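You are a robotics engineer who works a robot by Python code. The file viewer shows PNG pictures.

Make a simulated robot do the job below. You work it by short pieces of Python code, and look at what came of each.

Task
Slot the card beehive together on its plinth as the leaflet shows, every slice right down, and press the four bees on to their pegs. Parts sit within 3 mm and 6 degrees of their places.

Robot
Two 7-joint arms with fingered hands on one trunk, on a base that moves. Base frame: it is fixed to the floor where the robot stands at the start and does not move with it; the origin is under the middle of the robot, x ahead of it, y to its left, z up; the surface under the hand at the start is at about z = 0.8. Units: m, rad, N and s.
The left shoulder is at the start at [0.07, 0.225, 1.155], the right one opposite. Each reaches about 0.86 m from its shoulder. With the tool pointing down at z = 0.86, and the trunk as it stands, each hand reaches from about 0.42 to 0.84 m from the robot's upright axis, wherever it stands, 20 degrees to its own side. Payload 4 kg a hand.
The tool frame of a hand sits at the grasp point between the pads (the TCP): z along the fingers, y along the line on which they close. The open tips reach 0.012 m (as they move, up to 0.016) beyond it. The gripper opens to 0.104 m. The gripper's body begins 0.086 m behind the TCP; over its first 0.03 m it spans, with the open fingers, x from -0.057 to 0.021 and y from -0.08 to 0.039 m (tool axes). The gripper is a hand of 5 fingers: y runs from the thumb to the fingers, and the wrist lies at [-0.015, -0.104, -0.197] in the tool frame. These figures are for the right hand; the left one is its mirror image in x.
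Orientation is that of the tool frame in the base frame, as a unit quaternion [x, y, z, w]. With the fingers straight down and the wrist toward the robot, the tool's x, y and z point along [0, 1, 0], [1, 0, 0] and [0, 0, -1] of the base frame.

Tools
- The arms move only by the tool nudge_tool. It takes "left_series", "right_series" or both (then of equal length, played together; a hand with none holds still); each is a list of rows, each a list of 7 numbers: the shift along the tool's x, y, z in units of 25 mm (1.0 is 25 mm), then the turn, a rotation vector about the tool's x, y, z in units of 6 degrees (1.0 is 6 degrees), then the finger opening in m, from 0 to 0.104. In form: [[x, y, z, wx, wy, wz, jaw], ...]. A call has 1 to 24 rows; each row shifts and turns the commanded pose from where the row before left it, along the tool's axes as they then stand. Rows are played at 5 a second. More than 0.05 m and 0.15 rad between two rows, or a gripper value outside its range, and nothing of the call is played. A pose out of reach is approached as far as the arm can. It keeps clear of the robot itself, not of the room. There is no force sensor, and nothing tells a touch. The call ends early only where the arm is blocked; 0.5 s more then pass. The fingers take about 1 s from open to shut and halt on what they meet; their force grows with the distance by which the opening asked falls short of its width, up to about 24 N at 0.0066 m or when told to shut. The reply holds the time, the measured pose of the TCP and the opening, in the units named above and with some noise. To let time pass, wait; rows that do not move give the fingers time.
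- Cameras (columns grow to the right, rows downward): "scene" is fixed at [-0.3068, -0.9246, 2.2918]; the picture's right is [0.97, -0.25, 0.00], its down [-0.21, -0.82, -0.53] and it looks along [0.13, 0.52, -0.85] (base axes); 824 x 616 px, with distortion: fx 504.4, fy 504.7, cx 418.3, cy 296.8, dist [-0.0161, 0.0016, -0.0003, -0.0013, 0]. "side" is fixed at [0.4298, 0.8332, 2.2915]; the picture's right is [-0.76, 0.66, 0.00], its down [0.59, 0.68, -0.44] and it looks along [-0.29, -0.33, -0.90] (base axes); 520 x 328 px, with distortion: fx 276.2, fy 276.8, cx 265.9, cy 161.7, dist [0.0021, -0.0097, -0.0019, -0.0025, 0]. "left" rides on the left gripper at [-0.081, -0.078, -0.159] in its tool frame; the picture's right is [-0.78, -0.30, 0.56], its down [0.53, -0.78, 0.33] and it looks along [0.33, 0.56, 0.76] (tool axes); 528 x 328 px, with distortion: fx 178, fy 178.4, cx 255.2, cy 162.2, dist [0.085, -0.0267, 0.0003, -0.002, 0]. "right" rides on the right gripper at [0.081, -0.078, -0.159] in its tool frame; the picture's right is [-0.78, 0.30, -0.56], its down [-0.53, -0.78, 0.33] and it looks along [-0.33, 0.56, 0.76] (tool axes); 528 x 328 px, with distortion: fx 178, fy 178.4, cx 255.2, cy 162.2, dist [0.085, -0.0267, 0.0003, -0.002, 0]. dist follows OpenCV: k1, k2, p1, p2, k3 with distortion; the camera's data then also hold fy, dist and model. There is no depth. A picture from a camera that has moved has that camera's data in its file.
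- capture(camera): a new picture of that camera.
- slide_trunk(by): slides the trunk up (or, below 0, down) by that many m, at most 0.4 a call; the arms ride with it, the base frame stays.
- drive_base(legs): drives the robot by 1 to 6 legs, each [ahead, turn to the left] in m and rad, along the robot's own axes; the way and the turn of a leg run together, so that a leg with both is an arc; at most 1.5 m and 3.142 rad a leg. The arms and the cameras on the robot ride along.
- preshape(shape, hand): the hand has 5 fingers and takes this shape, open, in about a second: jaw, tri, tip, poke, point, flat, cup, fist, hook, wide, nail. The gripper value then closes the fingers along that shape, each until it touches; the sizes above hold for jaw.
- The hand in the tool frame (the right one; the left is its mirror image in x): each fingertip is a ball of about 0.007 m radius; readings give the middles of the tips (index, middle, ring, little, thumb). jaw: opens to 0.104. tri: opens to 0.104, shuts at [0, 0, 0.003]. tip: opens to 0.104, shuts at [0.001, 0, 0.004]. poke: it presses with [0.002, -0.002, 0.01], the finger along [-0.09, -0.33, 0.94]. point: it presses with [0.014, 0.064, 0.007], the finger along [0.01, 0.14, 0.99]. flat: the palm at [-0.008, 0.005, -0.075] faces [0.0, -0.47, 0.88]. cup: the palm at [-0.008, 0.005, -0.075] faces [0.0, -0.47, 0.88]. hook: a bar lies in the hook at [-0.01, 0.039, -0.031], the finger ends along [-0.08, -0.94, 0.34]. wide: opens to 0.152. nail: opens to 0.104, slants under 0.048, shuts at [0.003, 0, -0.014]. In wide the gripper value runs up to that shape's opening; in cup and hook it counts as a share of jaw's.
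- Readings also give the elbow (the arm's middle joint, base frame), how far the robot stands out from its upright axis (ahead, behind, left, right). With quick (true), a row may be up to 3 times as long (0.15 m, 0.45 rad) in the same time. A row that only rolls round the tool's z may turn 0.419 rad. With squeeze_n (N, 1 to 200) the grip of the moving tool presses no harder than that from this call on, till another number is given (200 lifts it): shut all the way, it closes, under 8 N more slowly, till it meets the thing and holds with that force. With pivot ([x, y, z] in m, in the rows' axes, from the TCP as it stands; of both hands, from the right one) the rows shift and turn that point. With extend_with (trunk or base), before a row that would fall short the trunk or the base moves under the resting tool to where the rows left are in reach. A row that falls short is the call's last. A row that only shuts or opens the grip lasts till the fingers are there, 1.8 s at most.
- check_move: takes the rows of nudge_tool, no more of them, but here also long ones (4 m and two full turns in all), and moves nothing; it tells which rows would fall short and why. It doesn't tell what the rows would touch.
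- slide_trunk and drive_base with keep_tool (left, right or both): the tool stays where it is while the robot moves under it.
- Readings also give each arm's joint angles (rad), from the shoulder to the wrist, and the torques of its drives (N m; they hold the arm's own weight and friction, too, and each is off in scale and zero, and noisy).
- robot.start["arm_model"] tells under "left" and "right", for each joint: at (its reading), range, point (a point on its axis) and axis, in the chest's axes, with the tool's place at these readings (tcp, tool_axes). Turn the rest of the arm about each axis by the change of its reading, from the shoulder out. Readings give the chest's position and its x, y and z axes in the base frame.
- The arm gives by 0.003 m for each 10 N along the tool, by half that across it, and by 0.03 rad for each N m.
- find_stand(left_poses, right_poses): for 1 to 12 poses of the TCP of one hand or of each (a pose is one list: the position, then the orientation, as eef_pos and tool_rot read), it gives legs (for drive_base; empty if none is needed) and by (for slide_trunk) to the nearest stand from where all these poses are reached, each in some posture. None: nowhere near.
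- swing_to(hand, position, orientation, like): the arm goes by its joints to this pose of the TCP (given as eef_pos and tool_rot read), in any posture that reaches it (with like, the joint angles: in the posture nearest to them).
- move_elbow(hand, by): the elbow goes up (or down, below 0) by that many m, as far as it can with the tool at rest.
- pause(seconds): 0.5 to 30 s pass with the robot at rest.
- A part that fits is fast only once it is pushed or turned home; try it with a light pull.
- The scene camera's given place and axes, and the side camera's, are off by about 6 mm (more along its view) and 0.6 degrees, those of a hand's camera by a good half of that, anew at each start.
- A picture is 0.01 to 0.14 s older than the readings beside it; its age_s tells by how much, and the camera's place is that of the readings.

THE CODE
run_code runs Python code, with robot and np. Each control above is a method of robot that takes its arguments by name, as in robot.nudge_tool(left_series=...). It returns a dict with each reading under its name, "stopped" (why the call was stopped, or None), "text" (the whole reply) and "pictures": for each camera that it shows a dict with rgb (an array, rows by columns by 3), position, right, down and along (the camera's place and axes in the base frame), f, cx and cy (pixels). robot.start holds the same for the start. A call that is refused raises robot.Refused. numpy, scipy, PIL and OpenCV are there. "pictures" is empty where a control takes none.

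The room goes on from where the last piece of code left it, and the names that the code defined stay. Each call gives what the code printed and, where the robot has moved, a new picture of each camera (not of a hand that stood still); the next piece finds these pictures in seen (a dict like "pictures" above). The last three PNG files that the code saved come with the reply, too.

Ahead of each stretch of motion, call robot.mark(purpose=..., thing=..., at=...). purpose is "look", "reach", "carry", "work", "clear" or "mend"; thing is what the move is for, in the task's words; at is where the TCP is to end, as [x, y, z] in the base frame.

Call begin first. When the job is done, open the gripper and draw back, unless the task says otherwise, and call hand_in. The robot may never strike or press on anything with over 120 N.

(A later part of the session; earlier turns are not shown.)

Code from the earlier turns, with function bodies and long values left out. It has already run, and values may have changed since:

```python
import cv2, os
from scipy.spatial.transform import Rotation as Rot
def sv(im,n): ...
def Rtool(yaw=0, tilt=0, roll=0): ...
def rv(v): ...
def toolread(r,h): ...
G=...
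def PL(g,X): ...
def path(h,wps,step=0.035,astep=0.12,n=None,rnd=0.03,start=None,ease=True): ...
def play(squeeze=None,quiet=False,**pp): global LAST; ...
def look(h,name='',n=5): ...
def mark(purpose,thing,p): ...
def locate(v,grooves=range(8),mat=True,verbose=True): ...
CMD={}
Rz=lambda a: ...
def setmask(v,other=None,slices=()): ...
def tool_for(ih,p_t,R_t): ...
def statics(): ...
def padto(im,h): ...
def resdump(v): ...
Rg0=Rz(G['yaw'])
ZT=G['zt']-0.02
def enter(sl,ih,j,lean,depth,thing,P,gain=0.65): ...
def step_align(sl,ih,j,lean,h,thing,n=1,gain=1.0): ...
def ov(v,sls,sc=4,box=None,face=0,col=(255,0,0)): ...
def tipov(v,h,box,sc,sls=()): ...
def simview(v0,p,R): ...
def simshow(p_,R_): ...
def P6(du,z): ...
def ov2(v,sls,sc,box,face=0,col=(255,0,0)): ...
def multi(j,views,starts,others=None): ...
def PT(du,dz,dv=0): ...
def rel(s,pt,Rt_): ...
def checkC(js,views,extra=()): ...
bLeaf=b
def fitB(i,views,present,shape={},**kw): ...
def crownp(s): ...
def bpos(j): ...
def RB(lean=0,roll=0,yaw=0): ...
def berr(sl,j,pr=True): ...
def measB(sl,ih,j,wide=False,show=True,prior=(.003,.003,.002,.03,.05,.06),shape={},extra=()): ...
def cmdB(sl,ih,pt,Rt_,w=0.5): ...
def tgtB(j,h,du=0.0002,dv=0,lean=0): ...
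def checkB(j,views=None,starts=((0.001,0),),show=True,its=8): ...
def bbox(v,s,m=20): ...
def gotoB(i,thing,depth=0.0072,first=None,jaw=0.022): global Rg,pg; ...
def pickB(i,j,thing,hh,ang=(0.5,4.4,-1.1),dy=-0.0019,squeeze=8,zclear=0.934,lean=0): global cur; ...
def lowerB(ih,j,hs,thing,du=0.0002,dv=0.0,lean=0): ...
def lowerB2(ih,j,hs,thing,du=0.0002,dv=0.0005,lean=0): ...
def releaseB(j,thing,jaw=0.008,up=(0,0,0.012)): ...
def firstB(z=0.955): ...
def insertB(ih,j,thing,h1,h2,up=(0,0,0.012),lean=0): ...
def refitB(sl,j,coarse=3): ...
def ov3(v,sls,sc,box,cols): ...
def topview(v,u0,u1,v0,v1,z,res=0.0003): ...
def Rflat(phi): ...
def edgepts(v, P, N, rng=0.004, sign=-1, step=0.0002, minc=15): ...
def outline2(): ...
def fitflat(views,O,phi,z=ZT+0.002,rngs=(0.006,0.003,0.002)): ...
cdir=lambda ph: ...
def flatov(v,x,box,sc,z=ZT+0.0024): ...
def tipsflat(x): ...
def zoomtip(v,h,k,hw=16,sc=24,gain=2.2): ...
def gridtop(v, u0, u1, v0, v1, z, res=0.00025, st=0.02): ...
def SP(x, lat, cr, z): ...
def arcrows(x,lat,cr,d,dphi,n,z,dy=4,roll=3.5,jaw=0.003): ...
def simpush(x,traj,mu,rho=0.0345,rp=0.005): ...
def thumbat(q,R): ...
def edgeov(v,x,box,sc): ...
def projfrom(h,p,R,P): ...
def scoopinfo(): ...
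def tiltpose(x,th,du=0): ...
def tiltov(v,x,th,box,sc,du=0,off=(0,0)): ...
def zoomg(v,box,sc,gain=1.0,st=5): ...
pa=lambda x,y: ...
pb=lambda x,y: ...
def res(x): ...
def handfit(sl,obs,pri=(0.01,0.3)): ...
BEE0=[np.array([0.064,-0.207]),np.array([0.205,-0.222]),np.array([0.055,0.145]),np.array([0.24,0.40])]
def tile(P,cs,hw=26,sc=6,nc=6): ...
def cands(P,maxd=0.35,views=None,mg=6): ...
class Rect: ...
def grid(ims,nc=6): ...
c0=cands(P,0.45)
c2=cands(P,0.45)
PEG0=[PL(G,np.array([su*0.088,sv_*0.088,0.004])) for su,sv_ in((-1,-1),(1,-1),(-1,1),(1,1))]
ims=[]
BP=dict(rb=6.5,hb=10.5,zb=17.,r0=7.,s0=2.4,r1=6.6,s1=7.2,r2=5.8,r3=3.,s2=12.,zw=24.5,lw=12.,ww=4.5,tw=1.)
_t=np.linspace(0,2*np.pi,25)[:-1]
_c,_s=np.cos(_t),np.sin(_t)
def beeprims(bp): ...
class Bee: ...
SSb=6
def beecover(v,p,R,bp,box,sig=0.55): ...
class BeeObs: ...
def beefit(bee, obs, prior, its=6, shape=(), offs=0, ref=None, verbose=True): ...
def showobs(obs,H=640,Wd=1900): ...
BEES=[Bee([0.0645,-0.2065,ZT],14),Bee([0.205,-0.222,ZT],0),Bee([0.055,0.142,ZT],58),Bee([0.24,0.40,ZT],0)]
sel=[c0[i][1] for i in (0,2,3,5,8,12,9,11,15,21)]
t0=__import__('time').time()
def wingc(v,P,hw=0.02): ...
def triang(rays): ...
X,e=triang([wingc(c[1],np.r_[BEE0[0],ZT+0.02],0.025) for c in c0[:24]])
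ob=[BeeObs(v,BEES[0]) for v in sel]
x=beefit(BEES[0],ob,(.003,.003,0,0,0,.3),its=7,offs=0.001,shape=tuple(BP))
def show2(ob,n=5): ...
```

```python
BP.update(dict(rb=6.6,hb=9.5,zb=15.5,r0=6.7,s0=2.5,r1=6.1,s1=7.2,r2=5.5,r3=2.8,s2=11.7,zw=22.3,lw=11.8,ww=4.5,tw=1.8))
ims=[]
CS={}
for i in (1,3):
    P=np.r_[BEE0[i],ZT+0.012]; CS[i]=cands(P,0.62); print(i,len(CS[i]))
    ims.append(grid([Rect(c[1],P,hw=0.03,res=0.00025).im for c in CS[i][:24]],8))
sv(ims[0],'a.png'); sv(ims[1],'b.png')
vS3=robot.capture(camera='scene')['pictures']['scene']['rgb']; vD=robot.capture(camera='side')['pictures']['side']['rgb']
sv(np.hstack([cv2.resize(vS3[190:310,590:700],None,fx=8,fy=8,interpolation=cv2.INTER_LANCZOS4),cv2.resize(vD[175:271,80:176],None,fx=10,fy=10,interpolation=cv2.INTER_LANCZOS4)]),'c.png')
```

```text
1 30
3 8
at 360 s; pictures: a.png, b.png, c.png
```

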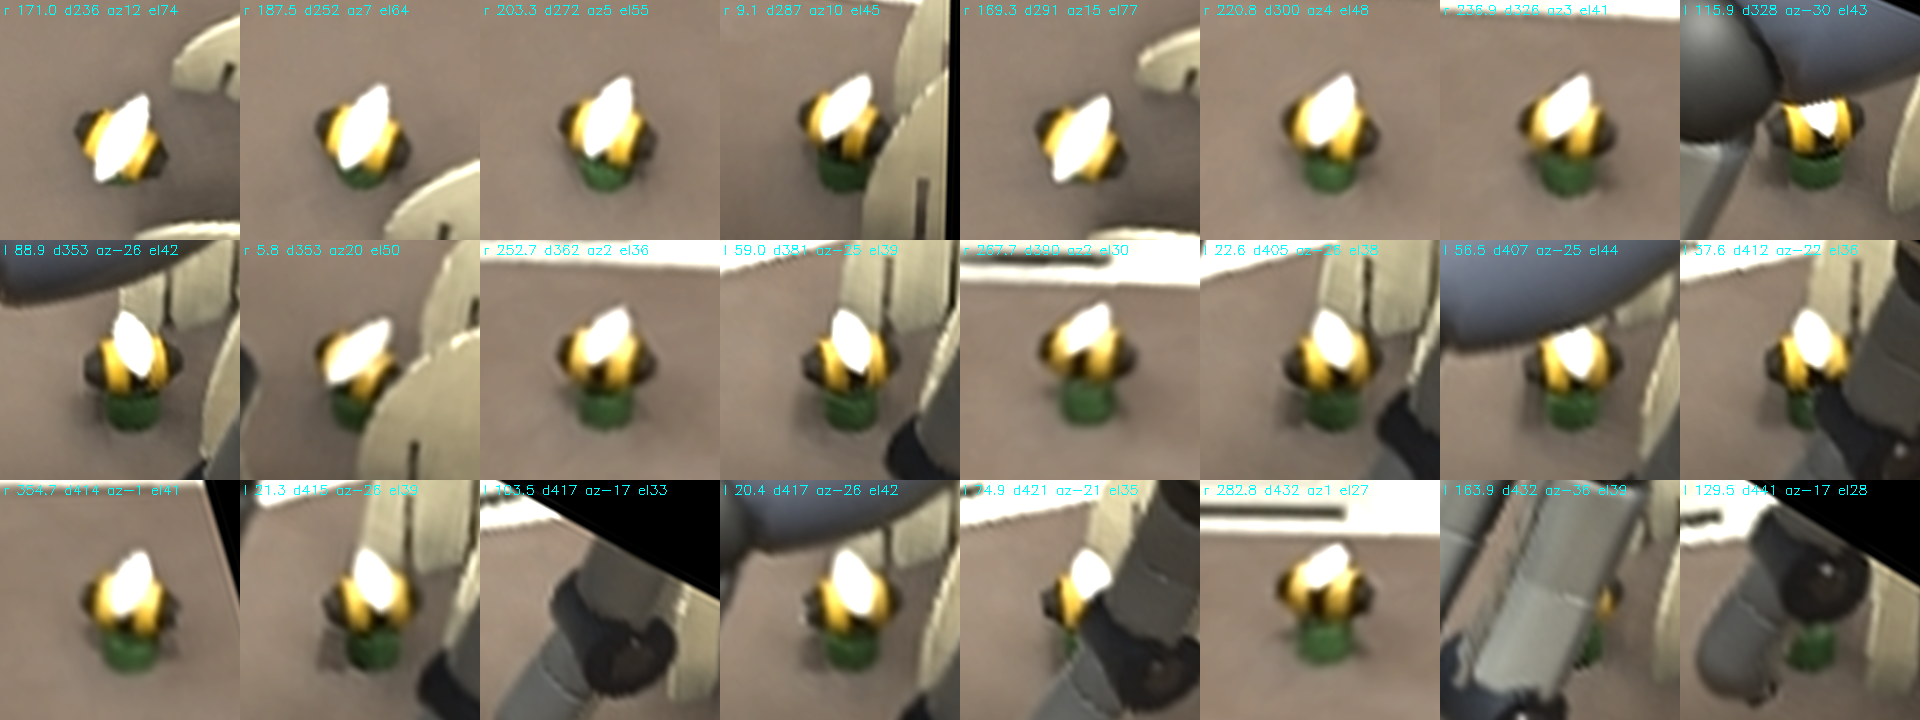

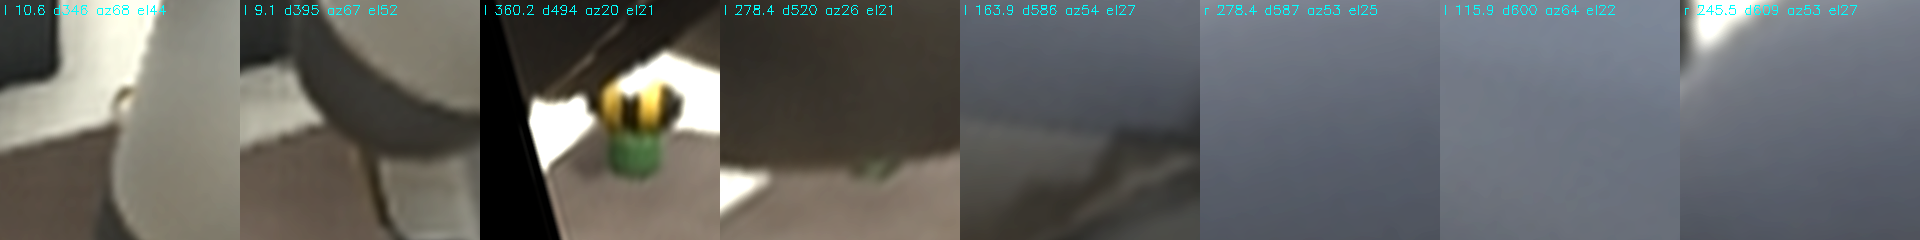

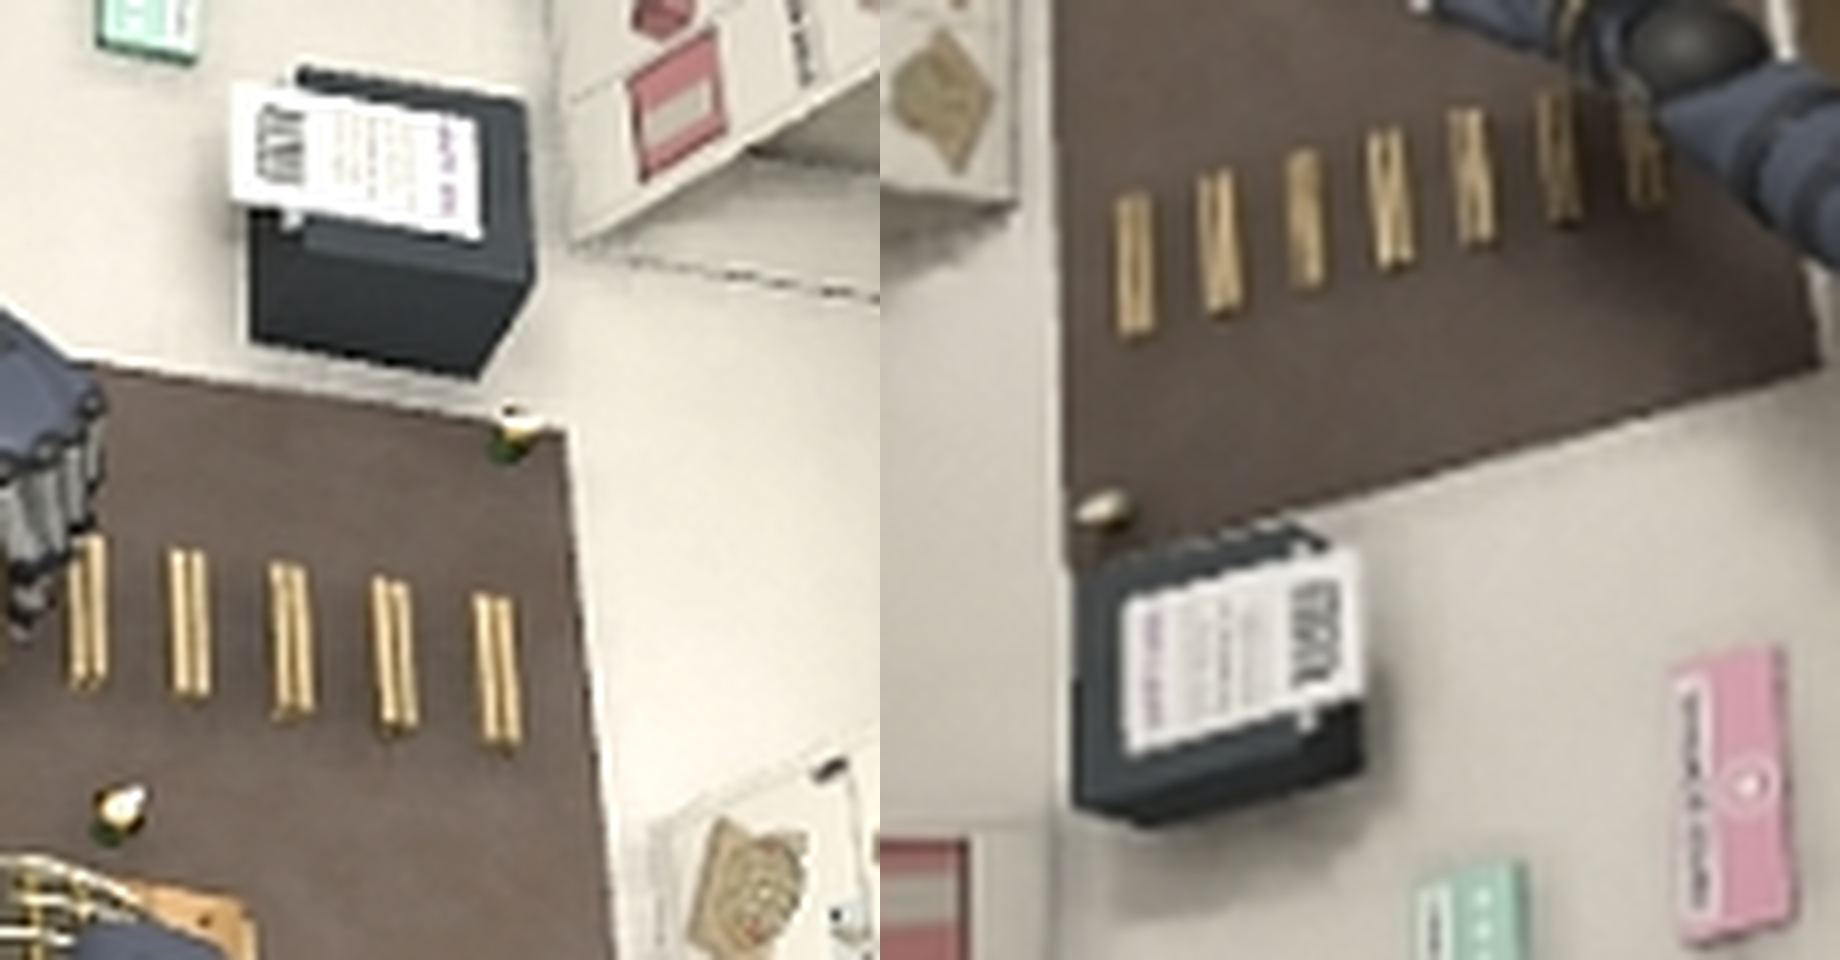

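```python
def beefit2(bee,views,prior=(.003,.003,0,0,0,.3),offs=0.0008,n=2,masks=None,mg=3):
    for k in range(n):
        ob=[BeeObs(v,bee,mg=mg,mask=None if masks is None else masks[i]) for i,v in enumerate(views)]; beefit(bee,ob,prior,its=5,offs=offs,verbose=k==n-1)
    return ob
ob=beefit2(BEES[0],[c0[i][1] for i in (3,7,8,10,12,9,11,15,21)])
s1=[CS[1][i][1] for i in (1,2,5,6,10,8,11,13,16)]
X,e=triang([wingc(v,np.r_[0.205,-0.225,ZT+0.022],0.018) for v in s1[:4]+s1[5:8]]); print(X-[0,0,ZT],e)
BEES[1]=Bee([X[0],X[1],ZT],-15); ob1=beefit2(BEES[1],s1)
s2=[c2[i][1] for i in (0,1,3)]
X,e=triang([wingc(v,np.r_[0.055,0.142,ZT+0.022],0.018) for v in s2]); print(X-[0,0,ZT],e)
BEES[2]=Bee([X[0],X[1],ZT],58); ob2=beefit2(BEES[2],s2)
sv(show2(ob1[:2]+ob2),'a.png')
P=np.r_[BEE0[3],ZT+0.012]; c3=cands(P,0.9); print(len(c3))
sv(grid([Rect(c[1],P,hw=0.03,res=0.00025).im for c in c3[:24]],8),'b.png')
```

```text
p [  66.8 -202.   808.6] body dir -75.2 tilt(u,v) 0.0 0.0 | its 5 rms [12.4, 10.9, 11.4, 11.3, 12.0, 15.5, 14.9, 15.1, 12.9] sd [0.12 0.11 1.35]
[ 0.2007 -0.224   0.0203] [1.2, 0.4, 1.0, 0.1, 0.4, 0.8, 0.5]
p [ 199.3 -223.6  808.6] body dir 74.2 tilt(u,v) 0.0 0.0 | its 5 rms [10.7, 12.2, 11.7, 12.3, 12.5, 12.2, 13.6, 13.5, 12.1] sd [0.15 0.16 2.58]
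[0.0523 0.1398 0.0233] [0.4, 0.5, 0.2]
p [ 53.1 140.2 808.6] body dir -40.4 tilt(u,v) 0.0 0.0 | its 5 rms [10.9, 14.0, 10.0] sd [0.3  0.31 7.34]
38
at 360 s; pictures: a.png, b.png
```

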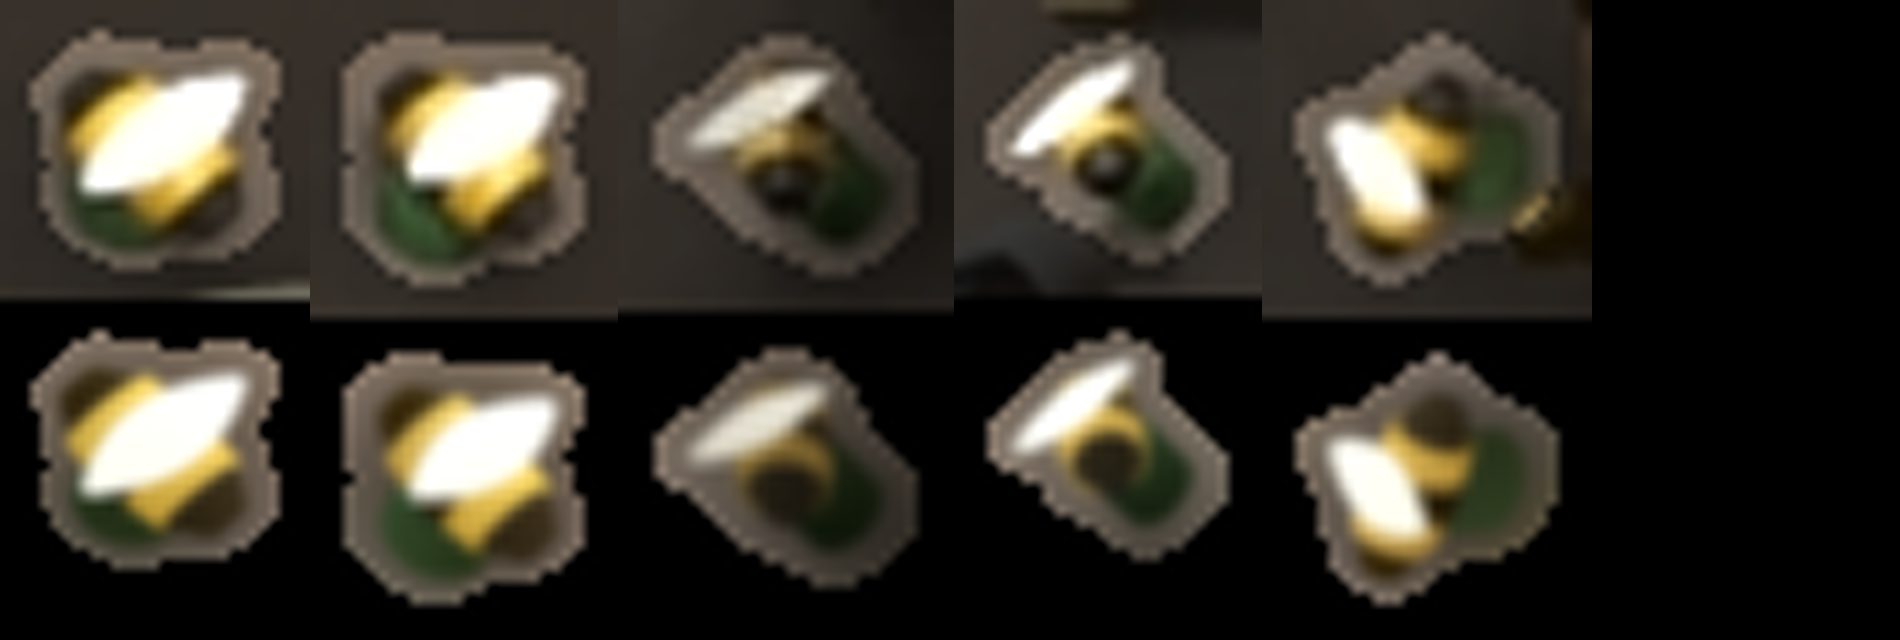

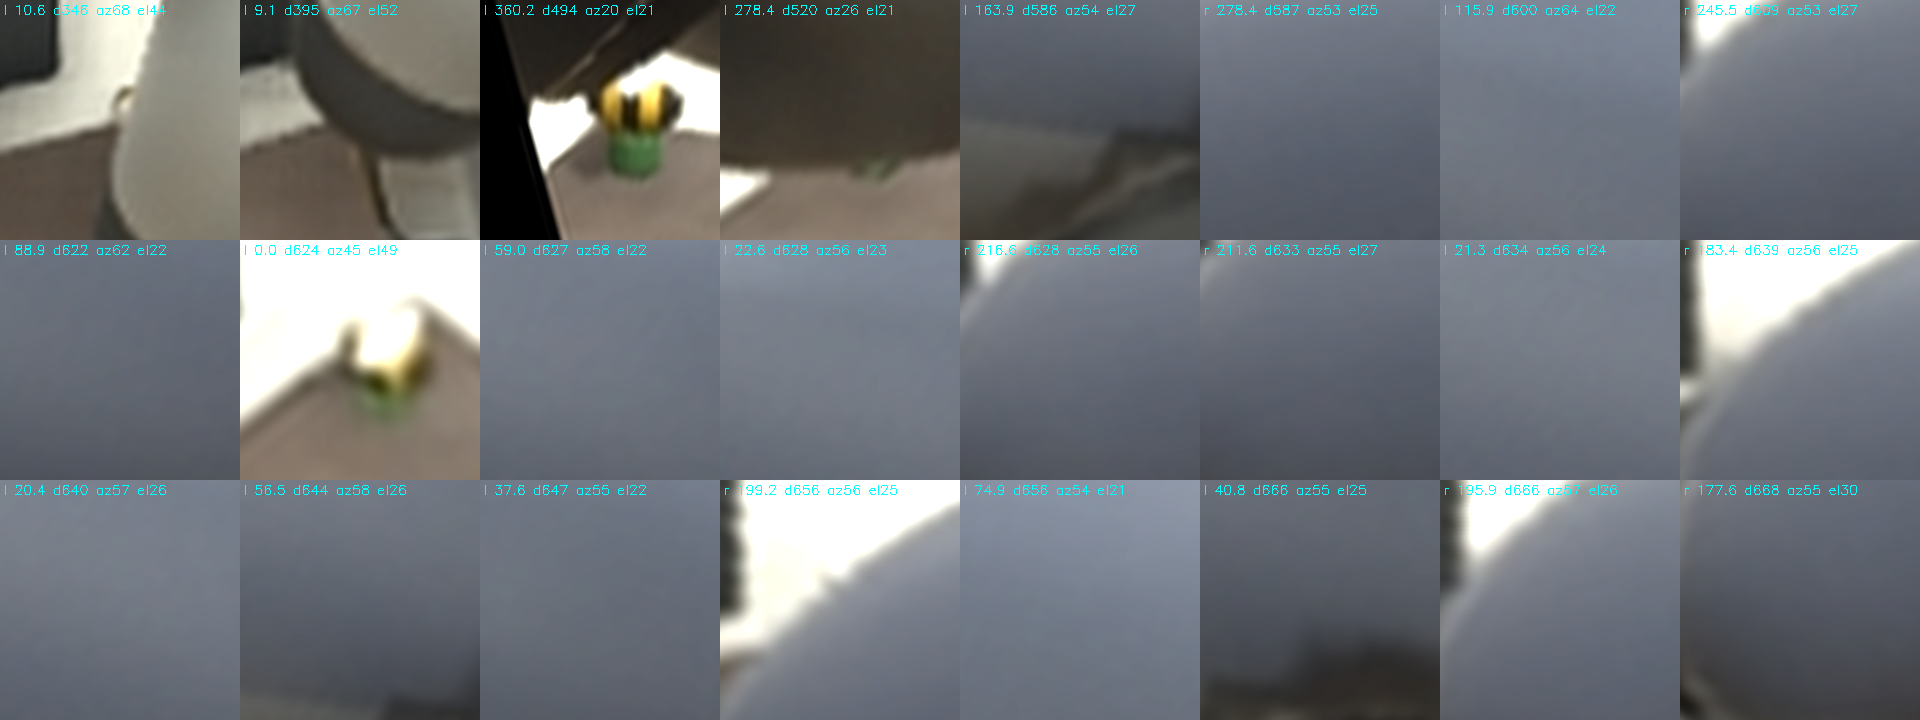

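```python
GP={'right':np.array([0.0003,-0.001,0.0037]),'left':np.array([-0.0001,-0.001,0.0035])}
def bdir(bee,near):
    d=np.degrees(np.arctan2(bee.R[1,1],bee.R[0,1])); return d+180*round((near-d)/180)
def graspfor(h,bee,near,roll=0,dz=-0.0005):
    R=Rtool(bdir(bee,near),0,roll); return bee.p+[0,0,BP['zb']*1e-3+dz]-R@GP[h],R
def handmask(v,h,rad=0.0085):
    # own fingers: capsules from the tips back toward the palm
    p,R=v.tool() if v.h==h else toolread(v.r,h); T=np.array(v.r[h+'_fingertips']); m=np.zeros((328,528),np.uint8); c=v.cam()[0]
    ch=[[T[0],T[0]+[0,0.008,-0.017],T[0]+[0,0.022,-0.038]],[T[4],T[4]+[0,-0.003,-0.02],T[4]+[0,-0.012,-0.05]]]
    for cs in ch:
        for q0,q1 in zip(cs[:-1],cs[1:]):
            for s in np.linspace(0,1,8):
                q=p+R@(q0+(q1-q0)*s); d=q-c; d/=np.linalg.norm(d); e1=np.cross(d,[0.01,0,1.]); e1/=np.linalg.norm(e1); e2=np.cross(d,e1)
                cv2.fillConvexPoly(m,(v.P(q+rad*(_c[:,None]*e1+_s[:,None]*e2))*16).round().astype(np.int32),1,cv2.LINE_8,4)
    return m>0
def beelines(bee):
    base,segs,wing=beeprims(BP); Ls=[base[:24]]+[segs[0][1][24:],segs[2][1][24:],segs[1][1][24:],segs[3][1][24:]]
    xs=np.linspace(-1,1,11); w=np.c_[xs*BP['lw'],BP['ww']*(1-0.85*xs**2),np.full(11,BP['zw'])]*1e-3; Ls.append(np.vstack([w,(w*[1,-1,1])[::-1]]))
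    return [bee.p+q@bee.R.T for q in Ls]
def beeshow(v,bee,hw=0.03,res=0.0001,peg=None,gain=1.3):
    P=bee.p+[0,0,0.008]; r0=Rect(v,P,hw,res,gain); r1=Rect(v,P,hw,res,gain)
    for q in beelines(bee): r1.line(q,closed=True)
    if peg is not None:
        for z,rr in((0,0.0025),(0.008,0.00125)): r1.line(peg+np.c_[rr*_c,rr*_s,np.full(24,z)],(0,255,255),True)
    return np.hstack([r0.im,r1.im])
thing='bee, first'
pg,Rg=graspfor('right',BEES[0],100); p,R,_=CMD['right']
rows=path('right',[(p+[0.01,-0.035,0.0],Rtool(90,-2,-2),0.02),(pg+[-0.008,0.015,0.05],Rtool(102),0.04),(pg+[0,0,0.016],Rg,0.04)],rnd=0.02)
for q in rows: print(np.round(q[0],3),round(q[2],3))
mark('reach',thing,pg)
r=play(right=rows,squeeze=4); print(np.array(r['right_fingertips'])[[0,4]].tolist())
a=look('right'); setmask(a,slices=statics()); locate(a)
b0=Bee(BEES[0].p,0,BEES[0].R.copy()); ob=beefit2(b0,[a],offs=0,masks=[handmask(a,'right')])
pr,Rr=a.tool(); print('axis point in tool',np.round((b0.p+[0,0,0.0155]-pr)@Rr*1e3,1))
sv(np.hstack([beeshow(a,b0),padto(ob[0].show(8),600)[:600]]),'a.png')
```

```text
[ 0.001 -0.097  0.922] 0.017
[ 0.013 -0.121  0.916] 0.023
[ 0.027 -0.142  0.904] 0.028
[ 0.042 -0.162  0.892] 0.034
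[ 0.055 -0.182  0.878] 0.039
[ 0.064 -0.195  0.857] 0.04
[ 0.067 -0.201  0.843] 0.04
t 361.9 stopped None
right [ 0.0665 -0.2003  0.8423] yaw 104.94 tilt 0.11 roll -0.12 gap 0.0399 q [ 1.35  0.63 -1.52  0.91  2.13 -1.41 -1.66] tq [27.13, 1.84, 3.63, 0.52, 0.93, 0.09, 0.08]
   err mm [-0.3  0.7 -1. ] deg [-0.07 -0.15  0.09]
[[0.0003, 0.0272, 0.004], [-0.0006, -0.0278, 0.003]]
locate  right 15 rms 0.47 [ 0.52 -0.   -0.1   0.22 -0.25 -0.37]
p [  67.  -202.3  808.6] body dir -74.9 tilt(u,v) 0.0 0.0 | its 1 rms [9.1] sd [0.08 0.05 6.15]
axis point in tool [ 0.5 -1.9 18.1]
at 362 s; pictures: scene, right, side, a.png
```

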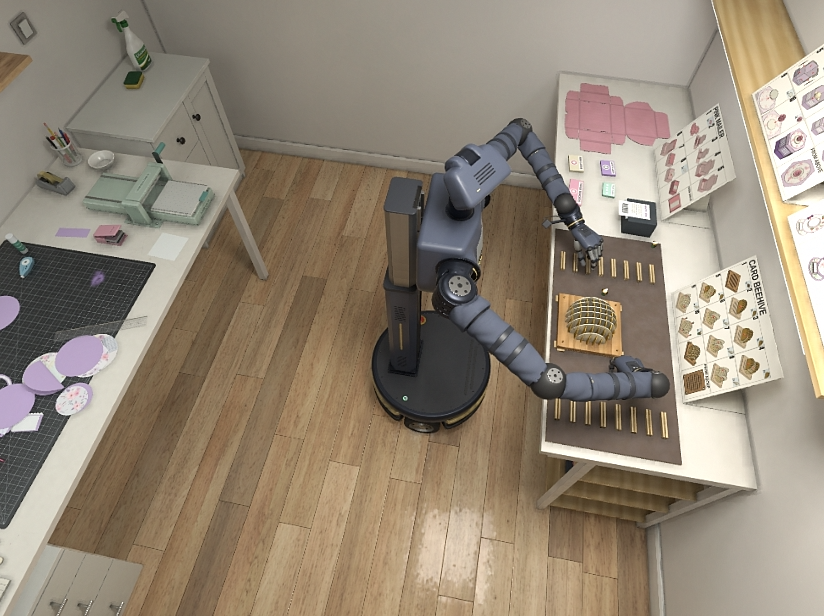

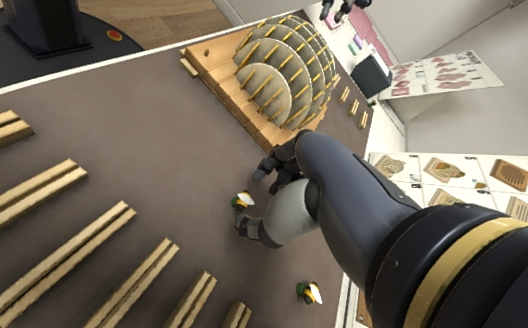

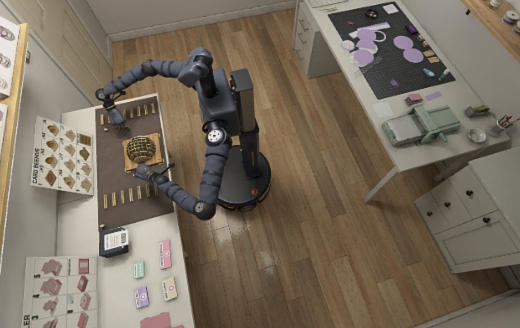

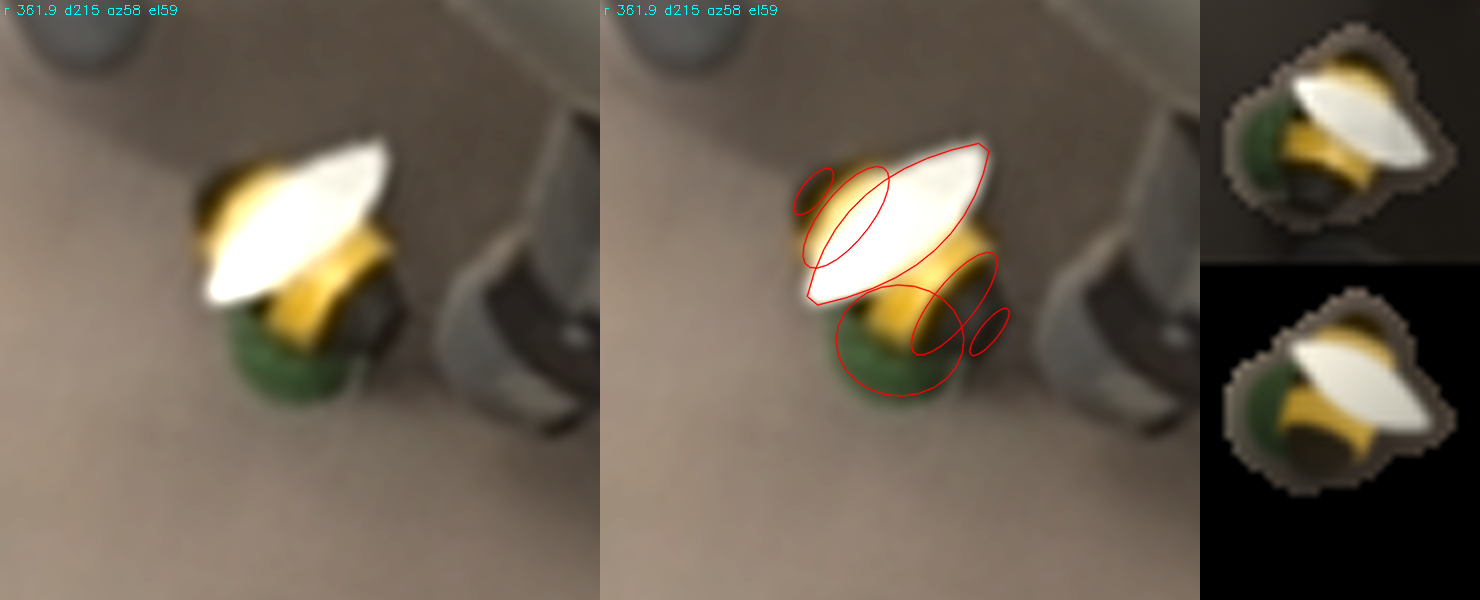

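```python
def descend_grasp(h,bee,v,jaw=0.036,squeeze=4,want=None):
    pr,Rr=v.tool(); ax=(bee.p+bee.R[:,2]*BP['zb']*1e-3-pr)@Rr
    p,R,j0=CMD[h]; want=GP[h]+[0,0.0003,0] if want is None else want
    pg=p+R@(ax-want)+[0,0,-0.0005]
    mark('reach',thing,pg)
    rows=[(p+(pg-p)*f_,R,j0+(jaw-j0)*f_) for f_ in (0.5,0.85,1)]+[(pg,R,0.0)]
    r=play(**{h:rows},squeeze=squeeze); print(np.array(r[h+'_fingertips'])[[0,4]].tolist())
    return pg
pg=descend_grasp('right',b0,a)
a=look('right'); setmask(a,slices=statics()); locate(a)
b1=Bee(b0.p,0,b0.R.copy()); ob=beefit2(b1,[a],prior=(.002,.002,.0005,.08,.08,.2),offs=0,masks=[handmask(a,'right')])
pr,Rr=a.tool(); print('axis point in tool',np.round((b1.p+b1.R[:,2]*0.0155-pr)@Rr*1e3,1))
sv(np.hstack([beeshow(a,b1),padto(ob[0].show(8),600)[:600]]),'a.png')
```

```text
t 363.9 stopped None
right [ 0.0664 -0.2003  0.8277] yaw 104.71 tilt 0.10 roll -0.24 gap 0.0208 q [ 1.32  0.62 -1.52  0.89  2.12 -1.4  -1.68] tq [25.9, 1.94, 4.05, 0.13, 1.03, 0.02, 0.03]
   err mm [-0.5  1.9 -0.8] deg [-0.03 -0.25 -0.14]
[[0.0003, 0.0183, 0.0042], [0.0008, -0.017, 0.0026]]
locate  right 15 rms 0.36 [ 0.06  0.   -0.14  0.11  0.42 -0.55]
p [  63.7 -199.3  808.8] body dir -59.0 tilt(u,v) 14.2 2.5 | its 5 rms [19.1] sd [ 0.33  0.46  0.45 18.65 21.44 16.69]
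axis point in tool [-1.3  1.3  4. ]
at 364 s; pictures: scene, right, side, a.png
```

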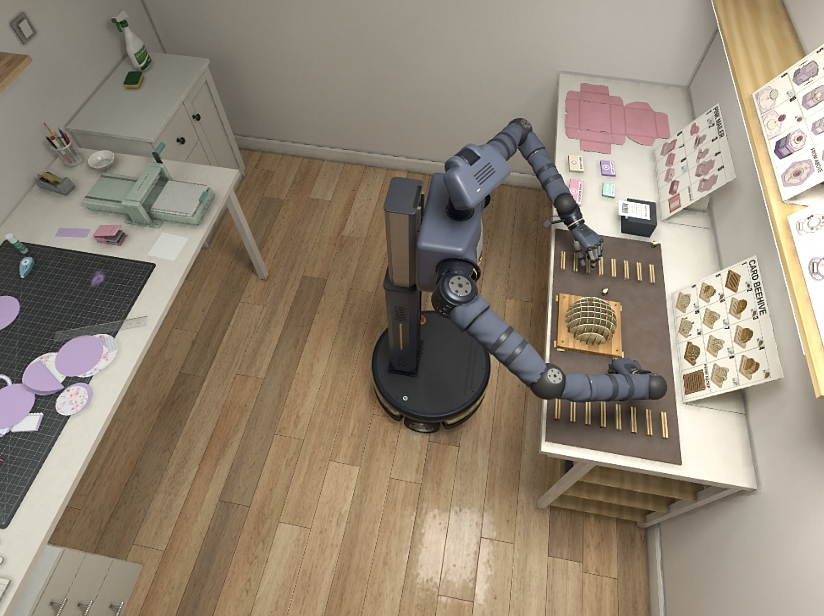

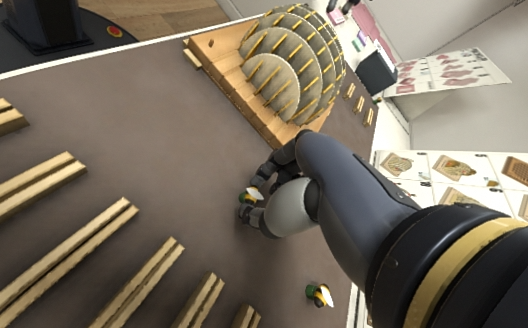

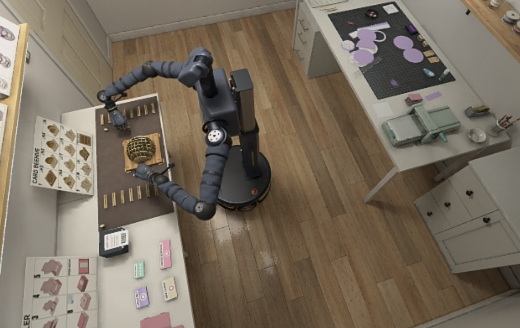

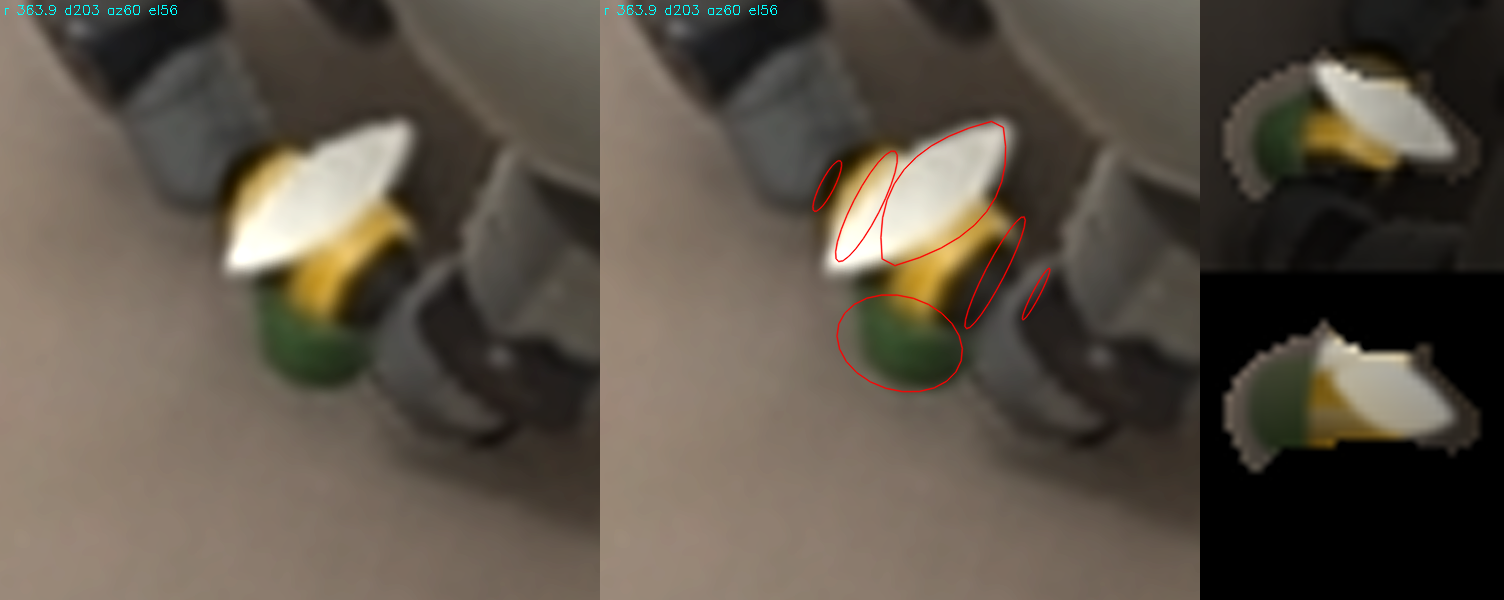

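```python
def capmask(v,pts,rad):
    m=np.zeros((328,528),np.uint8); c=v.cam()[0]
    for q0,q1 in zip(pts[:-1],pts[1:]):
        for s in np.linspace(0,1,8):
            q=q0+(q1-q0)*s; d=q-c; d/=np.linalg.norm(d); e1=np.cross(d,[0.01,0,1.]); e1/=np.linalg.norm(e1); e2=np.cross(d,e1)
            cv2.fillConvexPoly(m,(v.P(q+rad*(_c[:,None]*e1+_s[:,None]*e2))*16).round().astype(np.int32),1,cv2.LINE_8,4)
    return m>0
def heldmask(v,h,bee,tool=None):
    p,R=tool if tool else (v.tool() if v.h==h else toolread(v.r,h)); T=np.array(v.r[h+'_fingertips']); c=v.cam()[0]
    ch=[[T[0],T[0]+[0,0.008,-0.017],T[0]+[0,0.022,-0.038]],[T[4],T[4]+[0,-0.003,-0.02],T[4]+[0,-0.012,-0.05]]]
    sil=np.zeros((328,528),bool); uv=v.P(bee.p[None])[0].astype(int); b=np.r_[np.maximum(uv-45,0),np.minimum(uv+45,[528,328])]
    sil[b[1]:b[3],b[0]:b[2]]=beecover(v,bee.p,bee.R,BP,b)[...,0]<0.45
    ds=[np.linalg.norm(p+R@cs[0]-c) for cs in ch]; m=np.zeros((328,528),bool)
    for k,cs in enumerate(ch):
        mk=capmask(v,[p+R@q for q in cs],0.0072)
        m|=mk if ds[k]==min(ds) else mk&~sil
    return m
def beeguess(h,v,R_up,tool=None):
    p,R=tool if tool else v.tool(); T=np.array(v.r[h+'_fingertips']); c=p+R@((T[0]+T[4])/2)
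    return Bee(c-R_up[:,2]*BP['zb']*1e-3,0,R_up.copy())
def heldfit(h,bee,views,prior=(.0012,.0012,.0012,.06,.06,.08),tool=None,n=3):
    # pose about the body's axis point; the grip point is the prior's centre
    ref=(bee.p.copy(),bee.R.copy())
    for k in range(n):
        ob=[BeeObs(v,bee,mask=heldmask(v,h,bee,tool)) for v in views]
        beefitA(bee,ob,prior,ref,verbose=k==n-1)
    return ob
def beefitA(bee,obs,prior,ref,its=4,verbose=True):
    zb=np.array([0,0,BP['zb']*1e-3]); c0_=ref[0]+ref[1]@zb; R0_=ref[1]; sd=np.array(prior); st=np.array([3e-4]*3+[0.03]*3)
    x=np.r_[bee.p+bee.R@zb-c0_,Rot.from_matrix(bee.R@R0_.T).as_rotvec()]
    def un(x): R=rv(x[3:])@R0_; return c0_+x[:3]-R@zb,R
    for it in range(its):
        Hh=np.diag(1/sd**2); g=x/sd**2
        for o in obs:
            o.resid(*un(x),BP,True); o.w=1/np.sqrt(1+((o.e**2).mean(1))/18**2); r=o.resid(*un(x),BP)
            J=np.array([(o.resid(*un(x+st[k]*np.eye(6)[k]),BP)-o.resid(*un(x-st[k]*np.eye(6)[k]),BP))/(2*st[k]) for k in range(6)]).T
            Hh+=J.T@J/12; g+=J.T@r/12
        dx=-np.linalg.solve(Hh,g); dx/=max(1,np.abs(dx/st).max()/2.5); x=x+dx
    bee.p,bee.R=un(x)
    for o in obs: o.resid(bee.p,bee.R,BP,True)
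    if verbose: print(bee.info(),'rms',[round(float(np.sqrt((o.e**2).mean())),1) for o in obs],'sd',np.round(np.sqrt(np.diag(np.linalg.inv(Hh)))*[1e3,1e3,1e3,57,57,57],2))
def beeih(v,bee):
    pr,Rr=v.tool(); return ((bee.p-pr)@Rr,Rr.T@bee.R)
b1=beeguess('right',a,b0.R); print(b1.info())
ob=heldfit('right',b1,[a])
pr,Rr=a.tool(); print('axis point in tool',np.round((b1.p+b1.R[:,2]*0.0155-pr)@Rr*1e3,1))
sv(np.hstack([beeshow(a,b1),padto(ob[0].show(8),600)[:600]]),'a.png')
```

```text
p [  65.9 -199.8  808.9] body dir -74.9 tilt(u,v) 0.0 0.0
p [  66.1 -199.6  809.9] body dir -74.5 tilt(u,v) 0.1 1.7 rms [8.0] sd [0.25 0.41 0.61 1.08 1.07 0.81]
axis point in tool [0.2 1.2 2.4]
at 364 s; pictures: a.png
```

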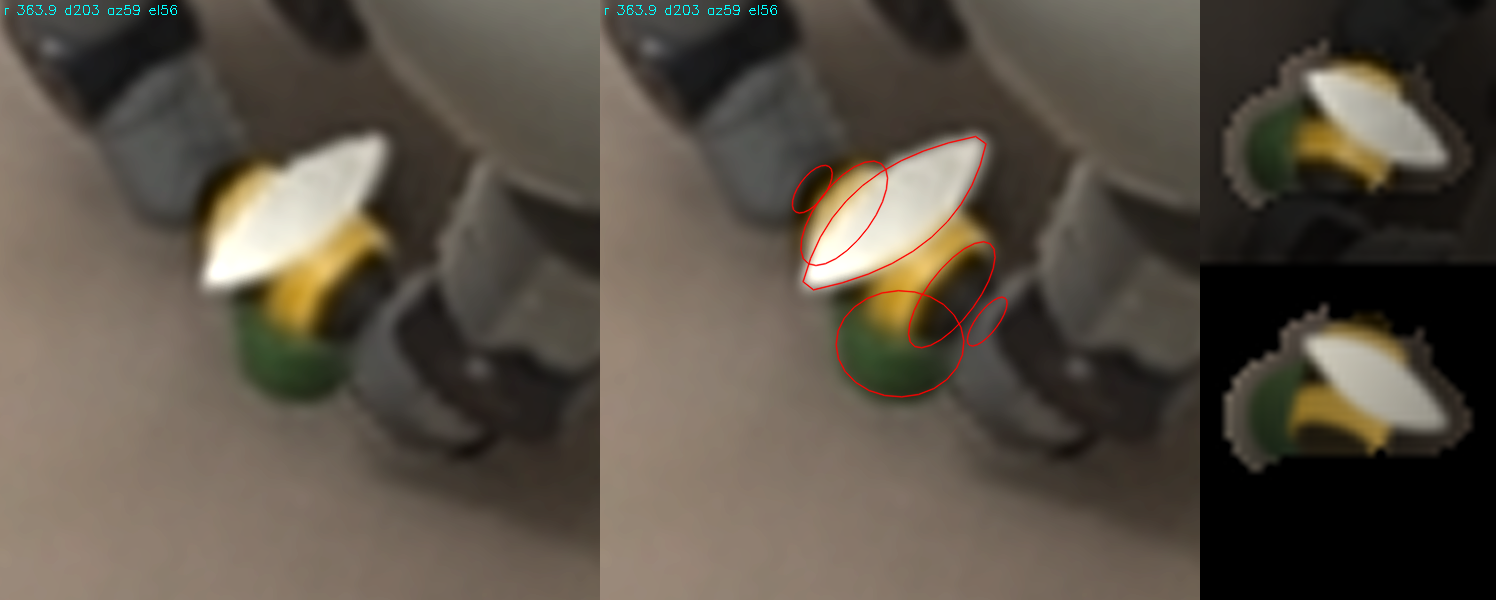

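```python
PEGS=[PL(G,np.array([su*0.088,sv_*0.088,0])) for su,sv_ in((-1,-1),(1,-1),(-1,1),(1,1))]
def Rbee(bee):  # upright, body along the yellow slices, the nearer of the two ways
    return Rg0 if bee.R[1,1]>0 else Rg0@Rz(np.pi)
def beeerr(bee,peg):
    d=(bee.p-peg)@Rg0*1e3; z=bee.R[:,2]@Rg0; y=bee.R[:,1]@Rg0
    print('socket: du %.2f dv %.2f h %.2f | tilt u %.1f v %.1f | heading %.1f'%(*d,np.degrees(z[0]),np.degrees(z[1]),np.degrees(np.arctan(-y[0]/y[1])))); return d
def measbee(h,ihb,peg,other=None,prior=(.0012,.0012,.001,.06,.06,.08),hw=0.03):
    a=look(h); setmask(a,slices=statics()); locate(a); pr,Rr=a.tool()
    bee=Bee(pr+Rr@ihb[0],0,Rr@ihb[1]); g=beeguess(h,a,bee.R); bee.p=(bee.p+g.p)/2; print('pred',end=' '); beeerr(bee,peg); views=[a]
    if other:
        b=look(other); setmask(b,slices=statics()); locate(b); views.append(b)
    ob=heldfit(h,bee,views,prior,tool=(pr,Rr)); beeerr(bee,peg)
    print('axis point in tool',np.round((bee.p+bee.R[:,2]*0.0155-pr)@Rr*1e3,1),'tips',(np.array(a.r[h+'_fingertips'])[[0,4]]*1e3).round(1).tolist())
    sv(np.vstack([np.hstack([beeshow(v,bee,hw=hw,res=hw/300,peg=peg),padto(padto(o.show(8)[:600,:400],600).transpose(1,0,2),400).transpose(1,0,2)]) for v,o in zip(views,ob)]),'a.png')
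    bee.views=views; return bee,beeih(a,bee)
ihb=beeih(a,b1)
Rt0=Rbee(b1); ph,Rh=tool_for(ihb,PEGS[0]+[0,0,0.014],Rt0); p,R,_=CMD['right']
rows=path('right',[(p+[-0.003,0,0.022],R,0.),(np.array([-0.045,-0.165,0.868]),Rtool(95),0.),(ph+[-0.002,-0.018,0.006],Rh,0.),(ph,Rh,0.)],step=0.03,rnd=0.015)
for q in rows: print(np.round(q[0],3))
mark('carry',thing,ph)
r=play(right=rows)
bee,ihb=measbee('right',ihb,PEGS[0],'left')
```

```text
[ 0.063 -0.201  0.844]
[ 0.044 -0.195  0.854]
[ 0.02  -0.187  0.858]
[-0.004 -0.179  0.861]
[-0.028 -0.171  0.865]
[-0.05  -0.159  0.868]
[-0.067 -0.14   0.867]
[-0.084 -0.121  0.867]
[-0.092 -0.103  0.864]
[-0.091 -0.092  0.86 ]
t 366.4 stopped None
right [-0.0932 -0.0894  0.8584] yaw 88.82 tilt -1.07 roll -0.58 gap 0.0001 q [ 1.35  0.96 -1.62  1.94  1.8  -0.86 -0.74] tq [18.36, 2.07, 4.96, 0.79, 0.78, 0.54, -0.04]
   err mm [-1.9  2.4 -2.1] deg [-0.41  0.23  0.07]
locate  right 26 rms 0.30 [ 0.47  0.01  0.4   0.06 -0.47 -0.26]
pred socket: du -1.40 dv 1.16 h 11.35 | tilt u 0.1 v 0.3 | heading 0.2
locate  left 34 rms 0.47 [ 1.16  0.07 -0.36  0.84 -0.1  -0.7 ]
p [-94.1 -89.6 840.7] body dir 89.9 tilt(u,v) 2.6 0.7 rms [10.8, 17.6] sd [0.34 0.39 0.46 2.7  2.41 2.97]
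socket: du -2.72 dv 1.00 h 12.13 | tilt u 2.6 v 0.7 | heading 0.3
axis point in tool [1.1 0.3 2.6] tips [[1.5, 6.1, 5.7], [-0.2, -7.2, 3.0]]
at 366 s; pictures: scene, right, side, a.png
```

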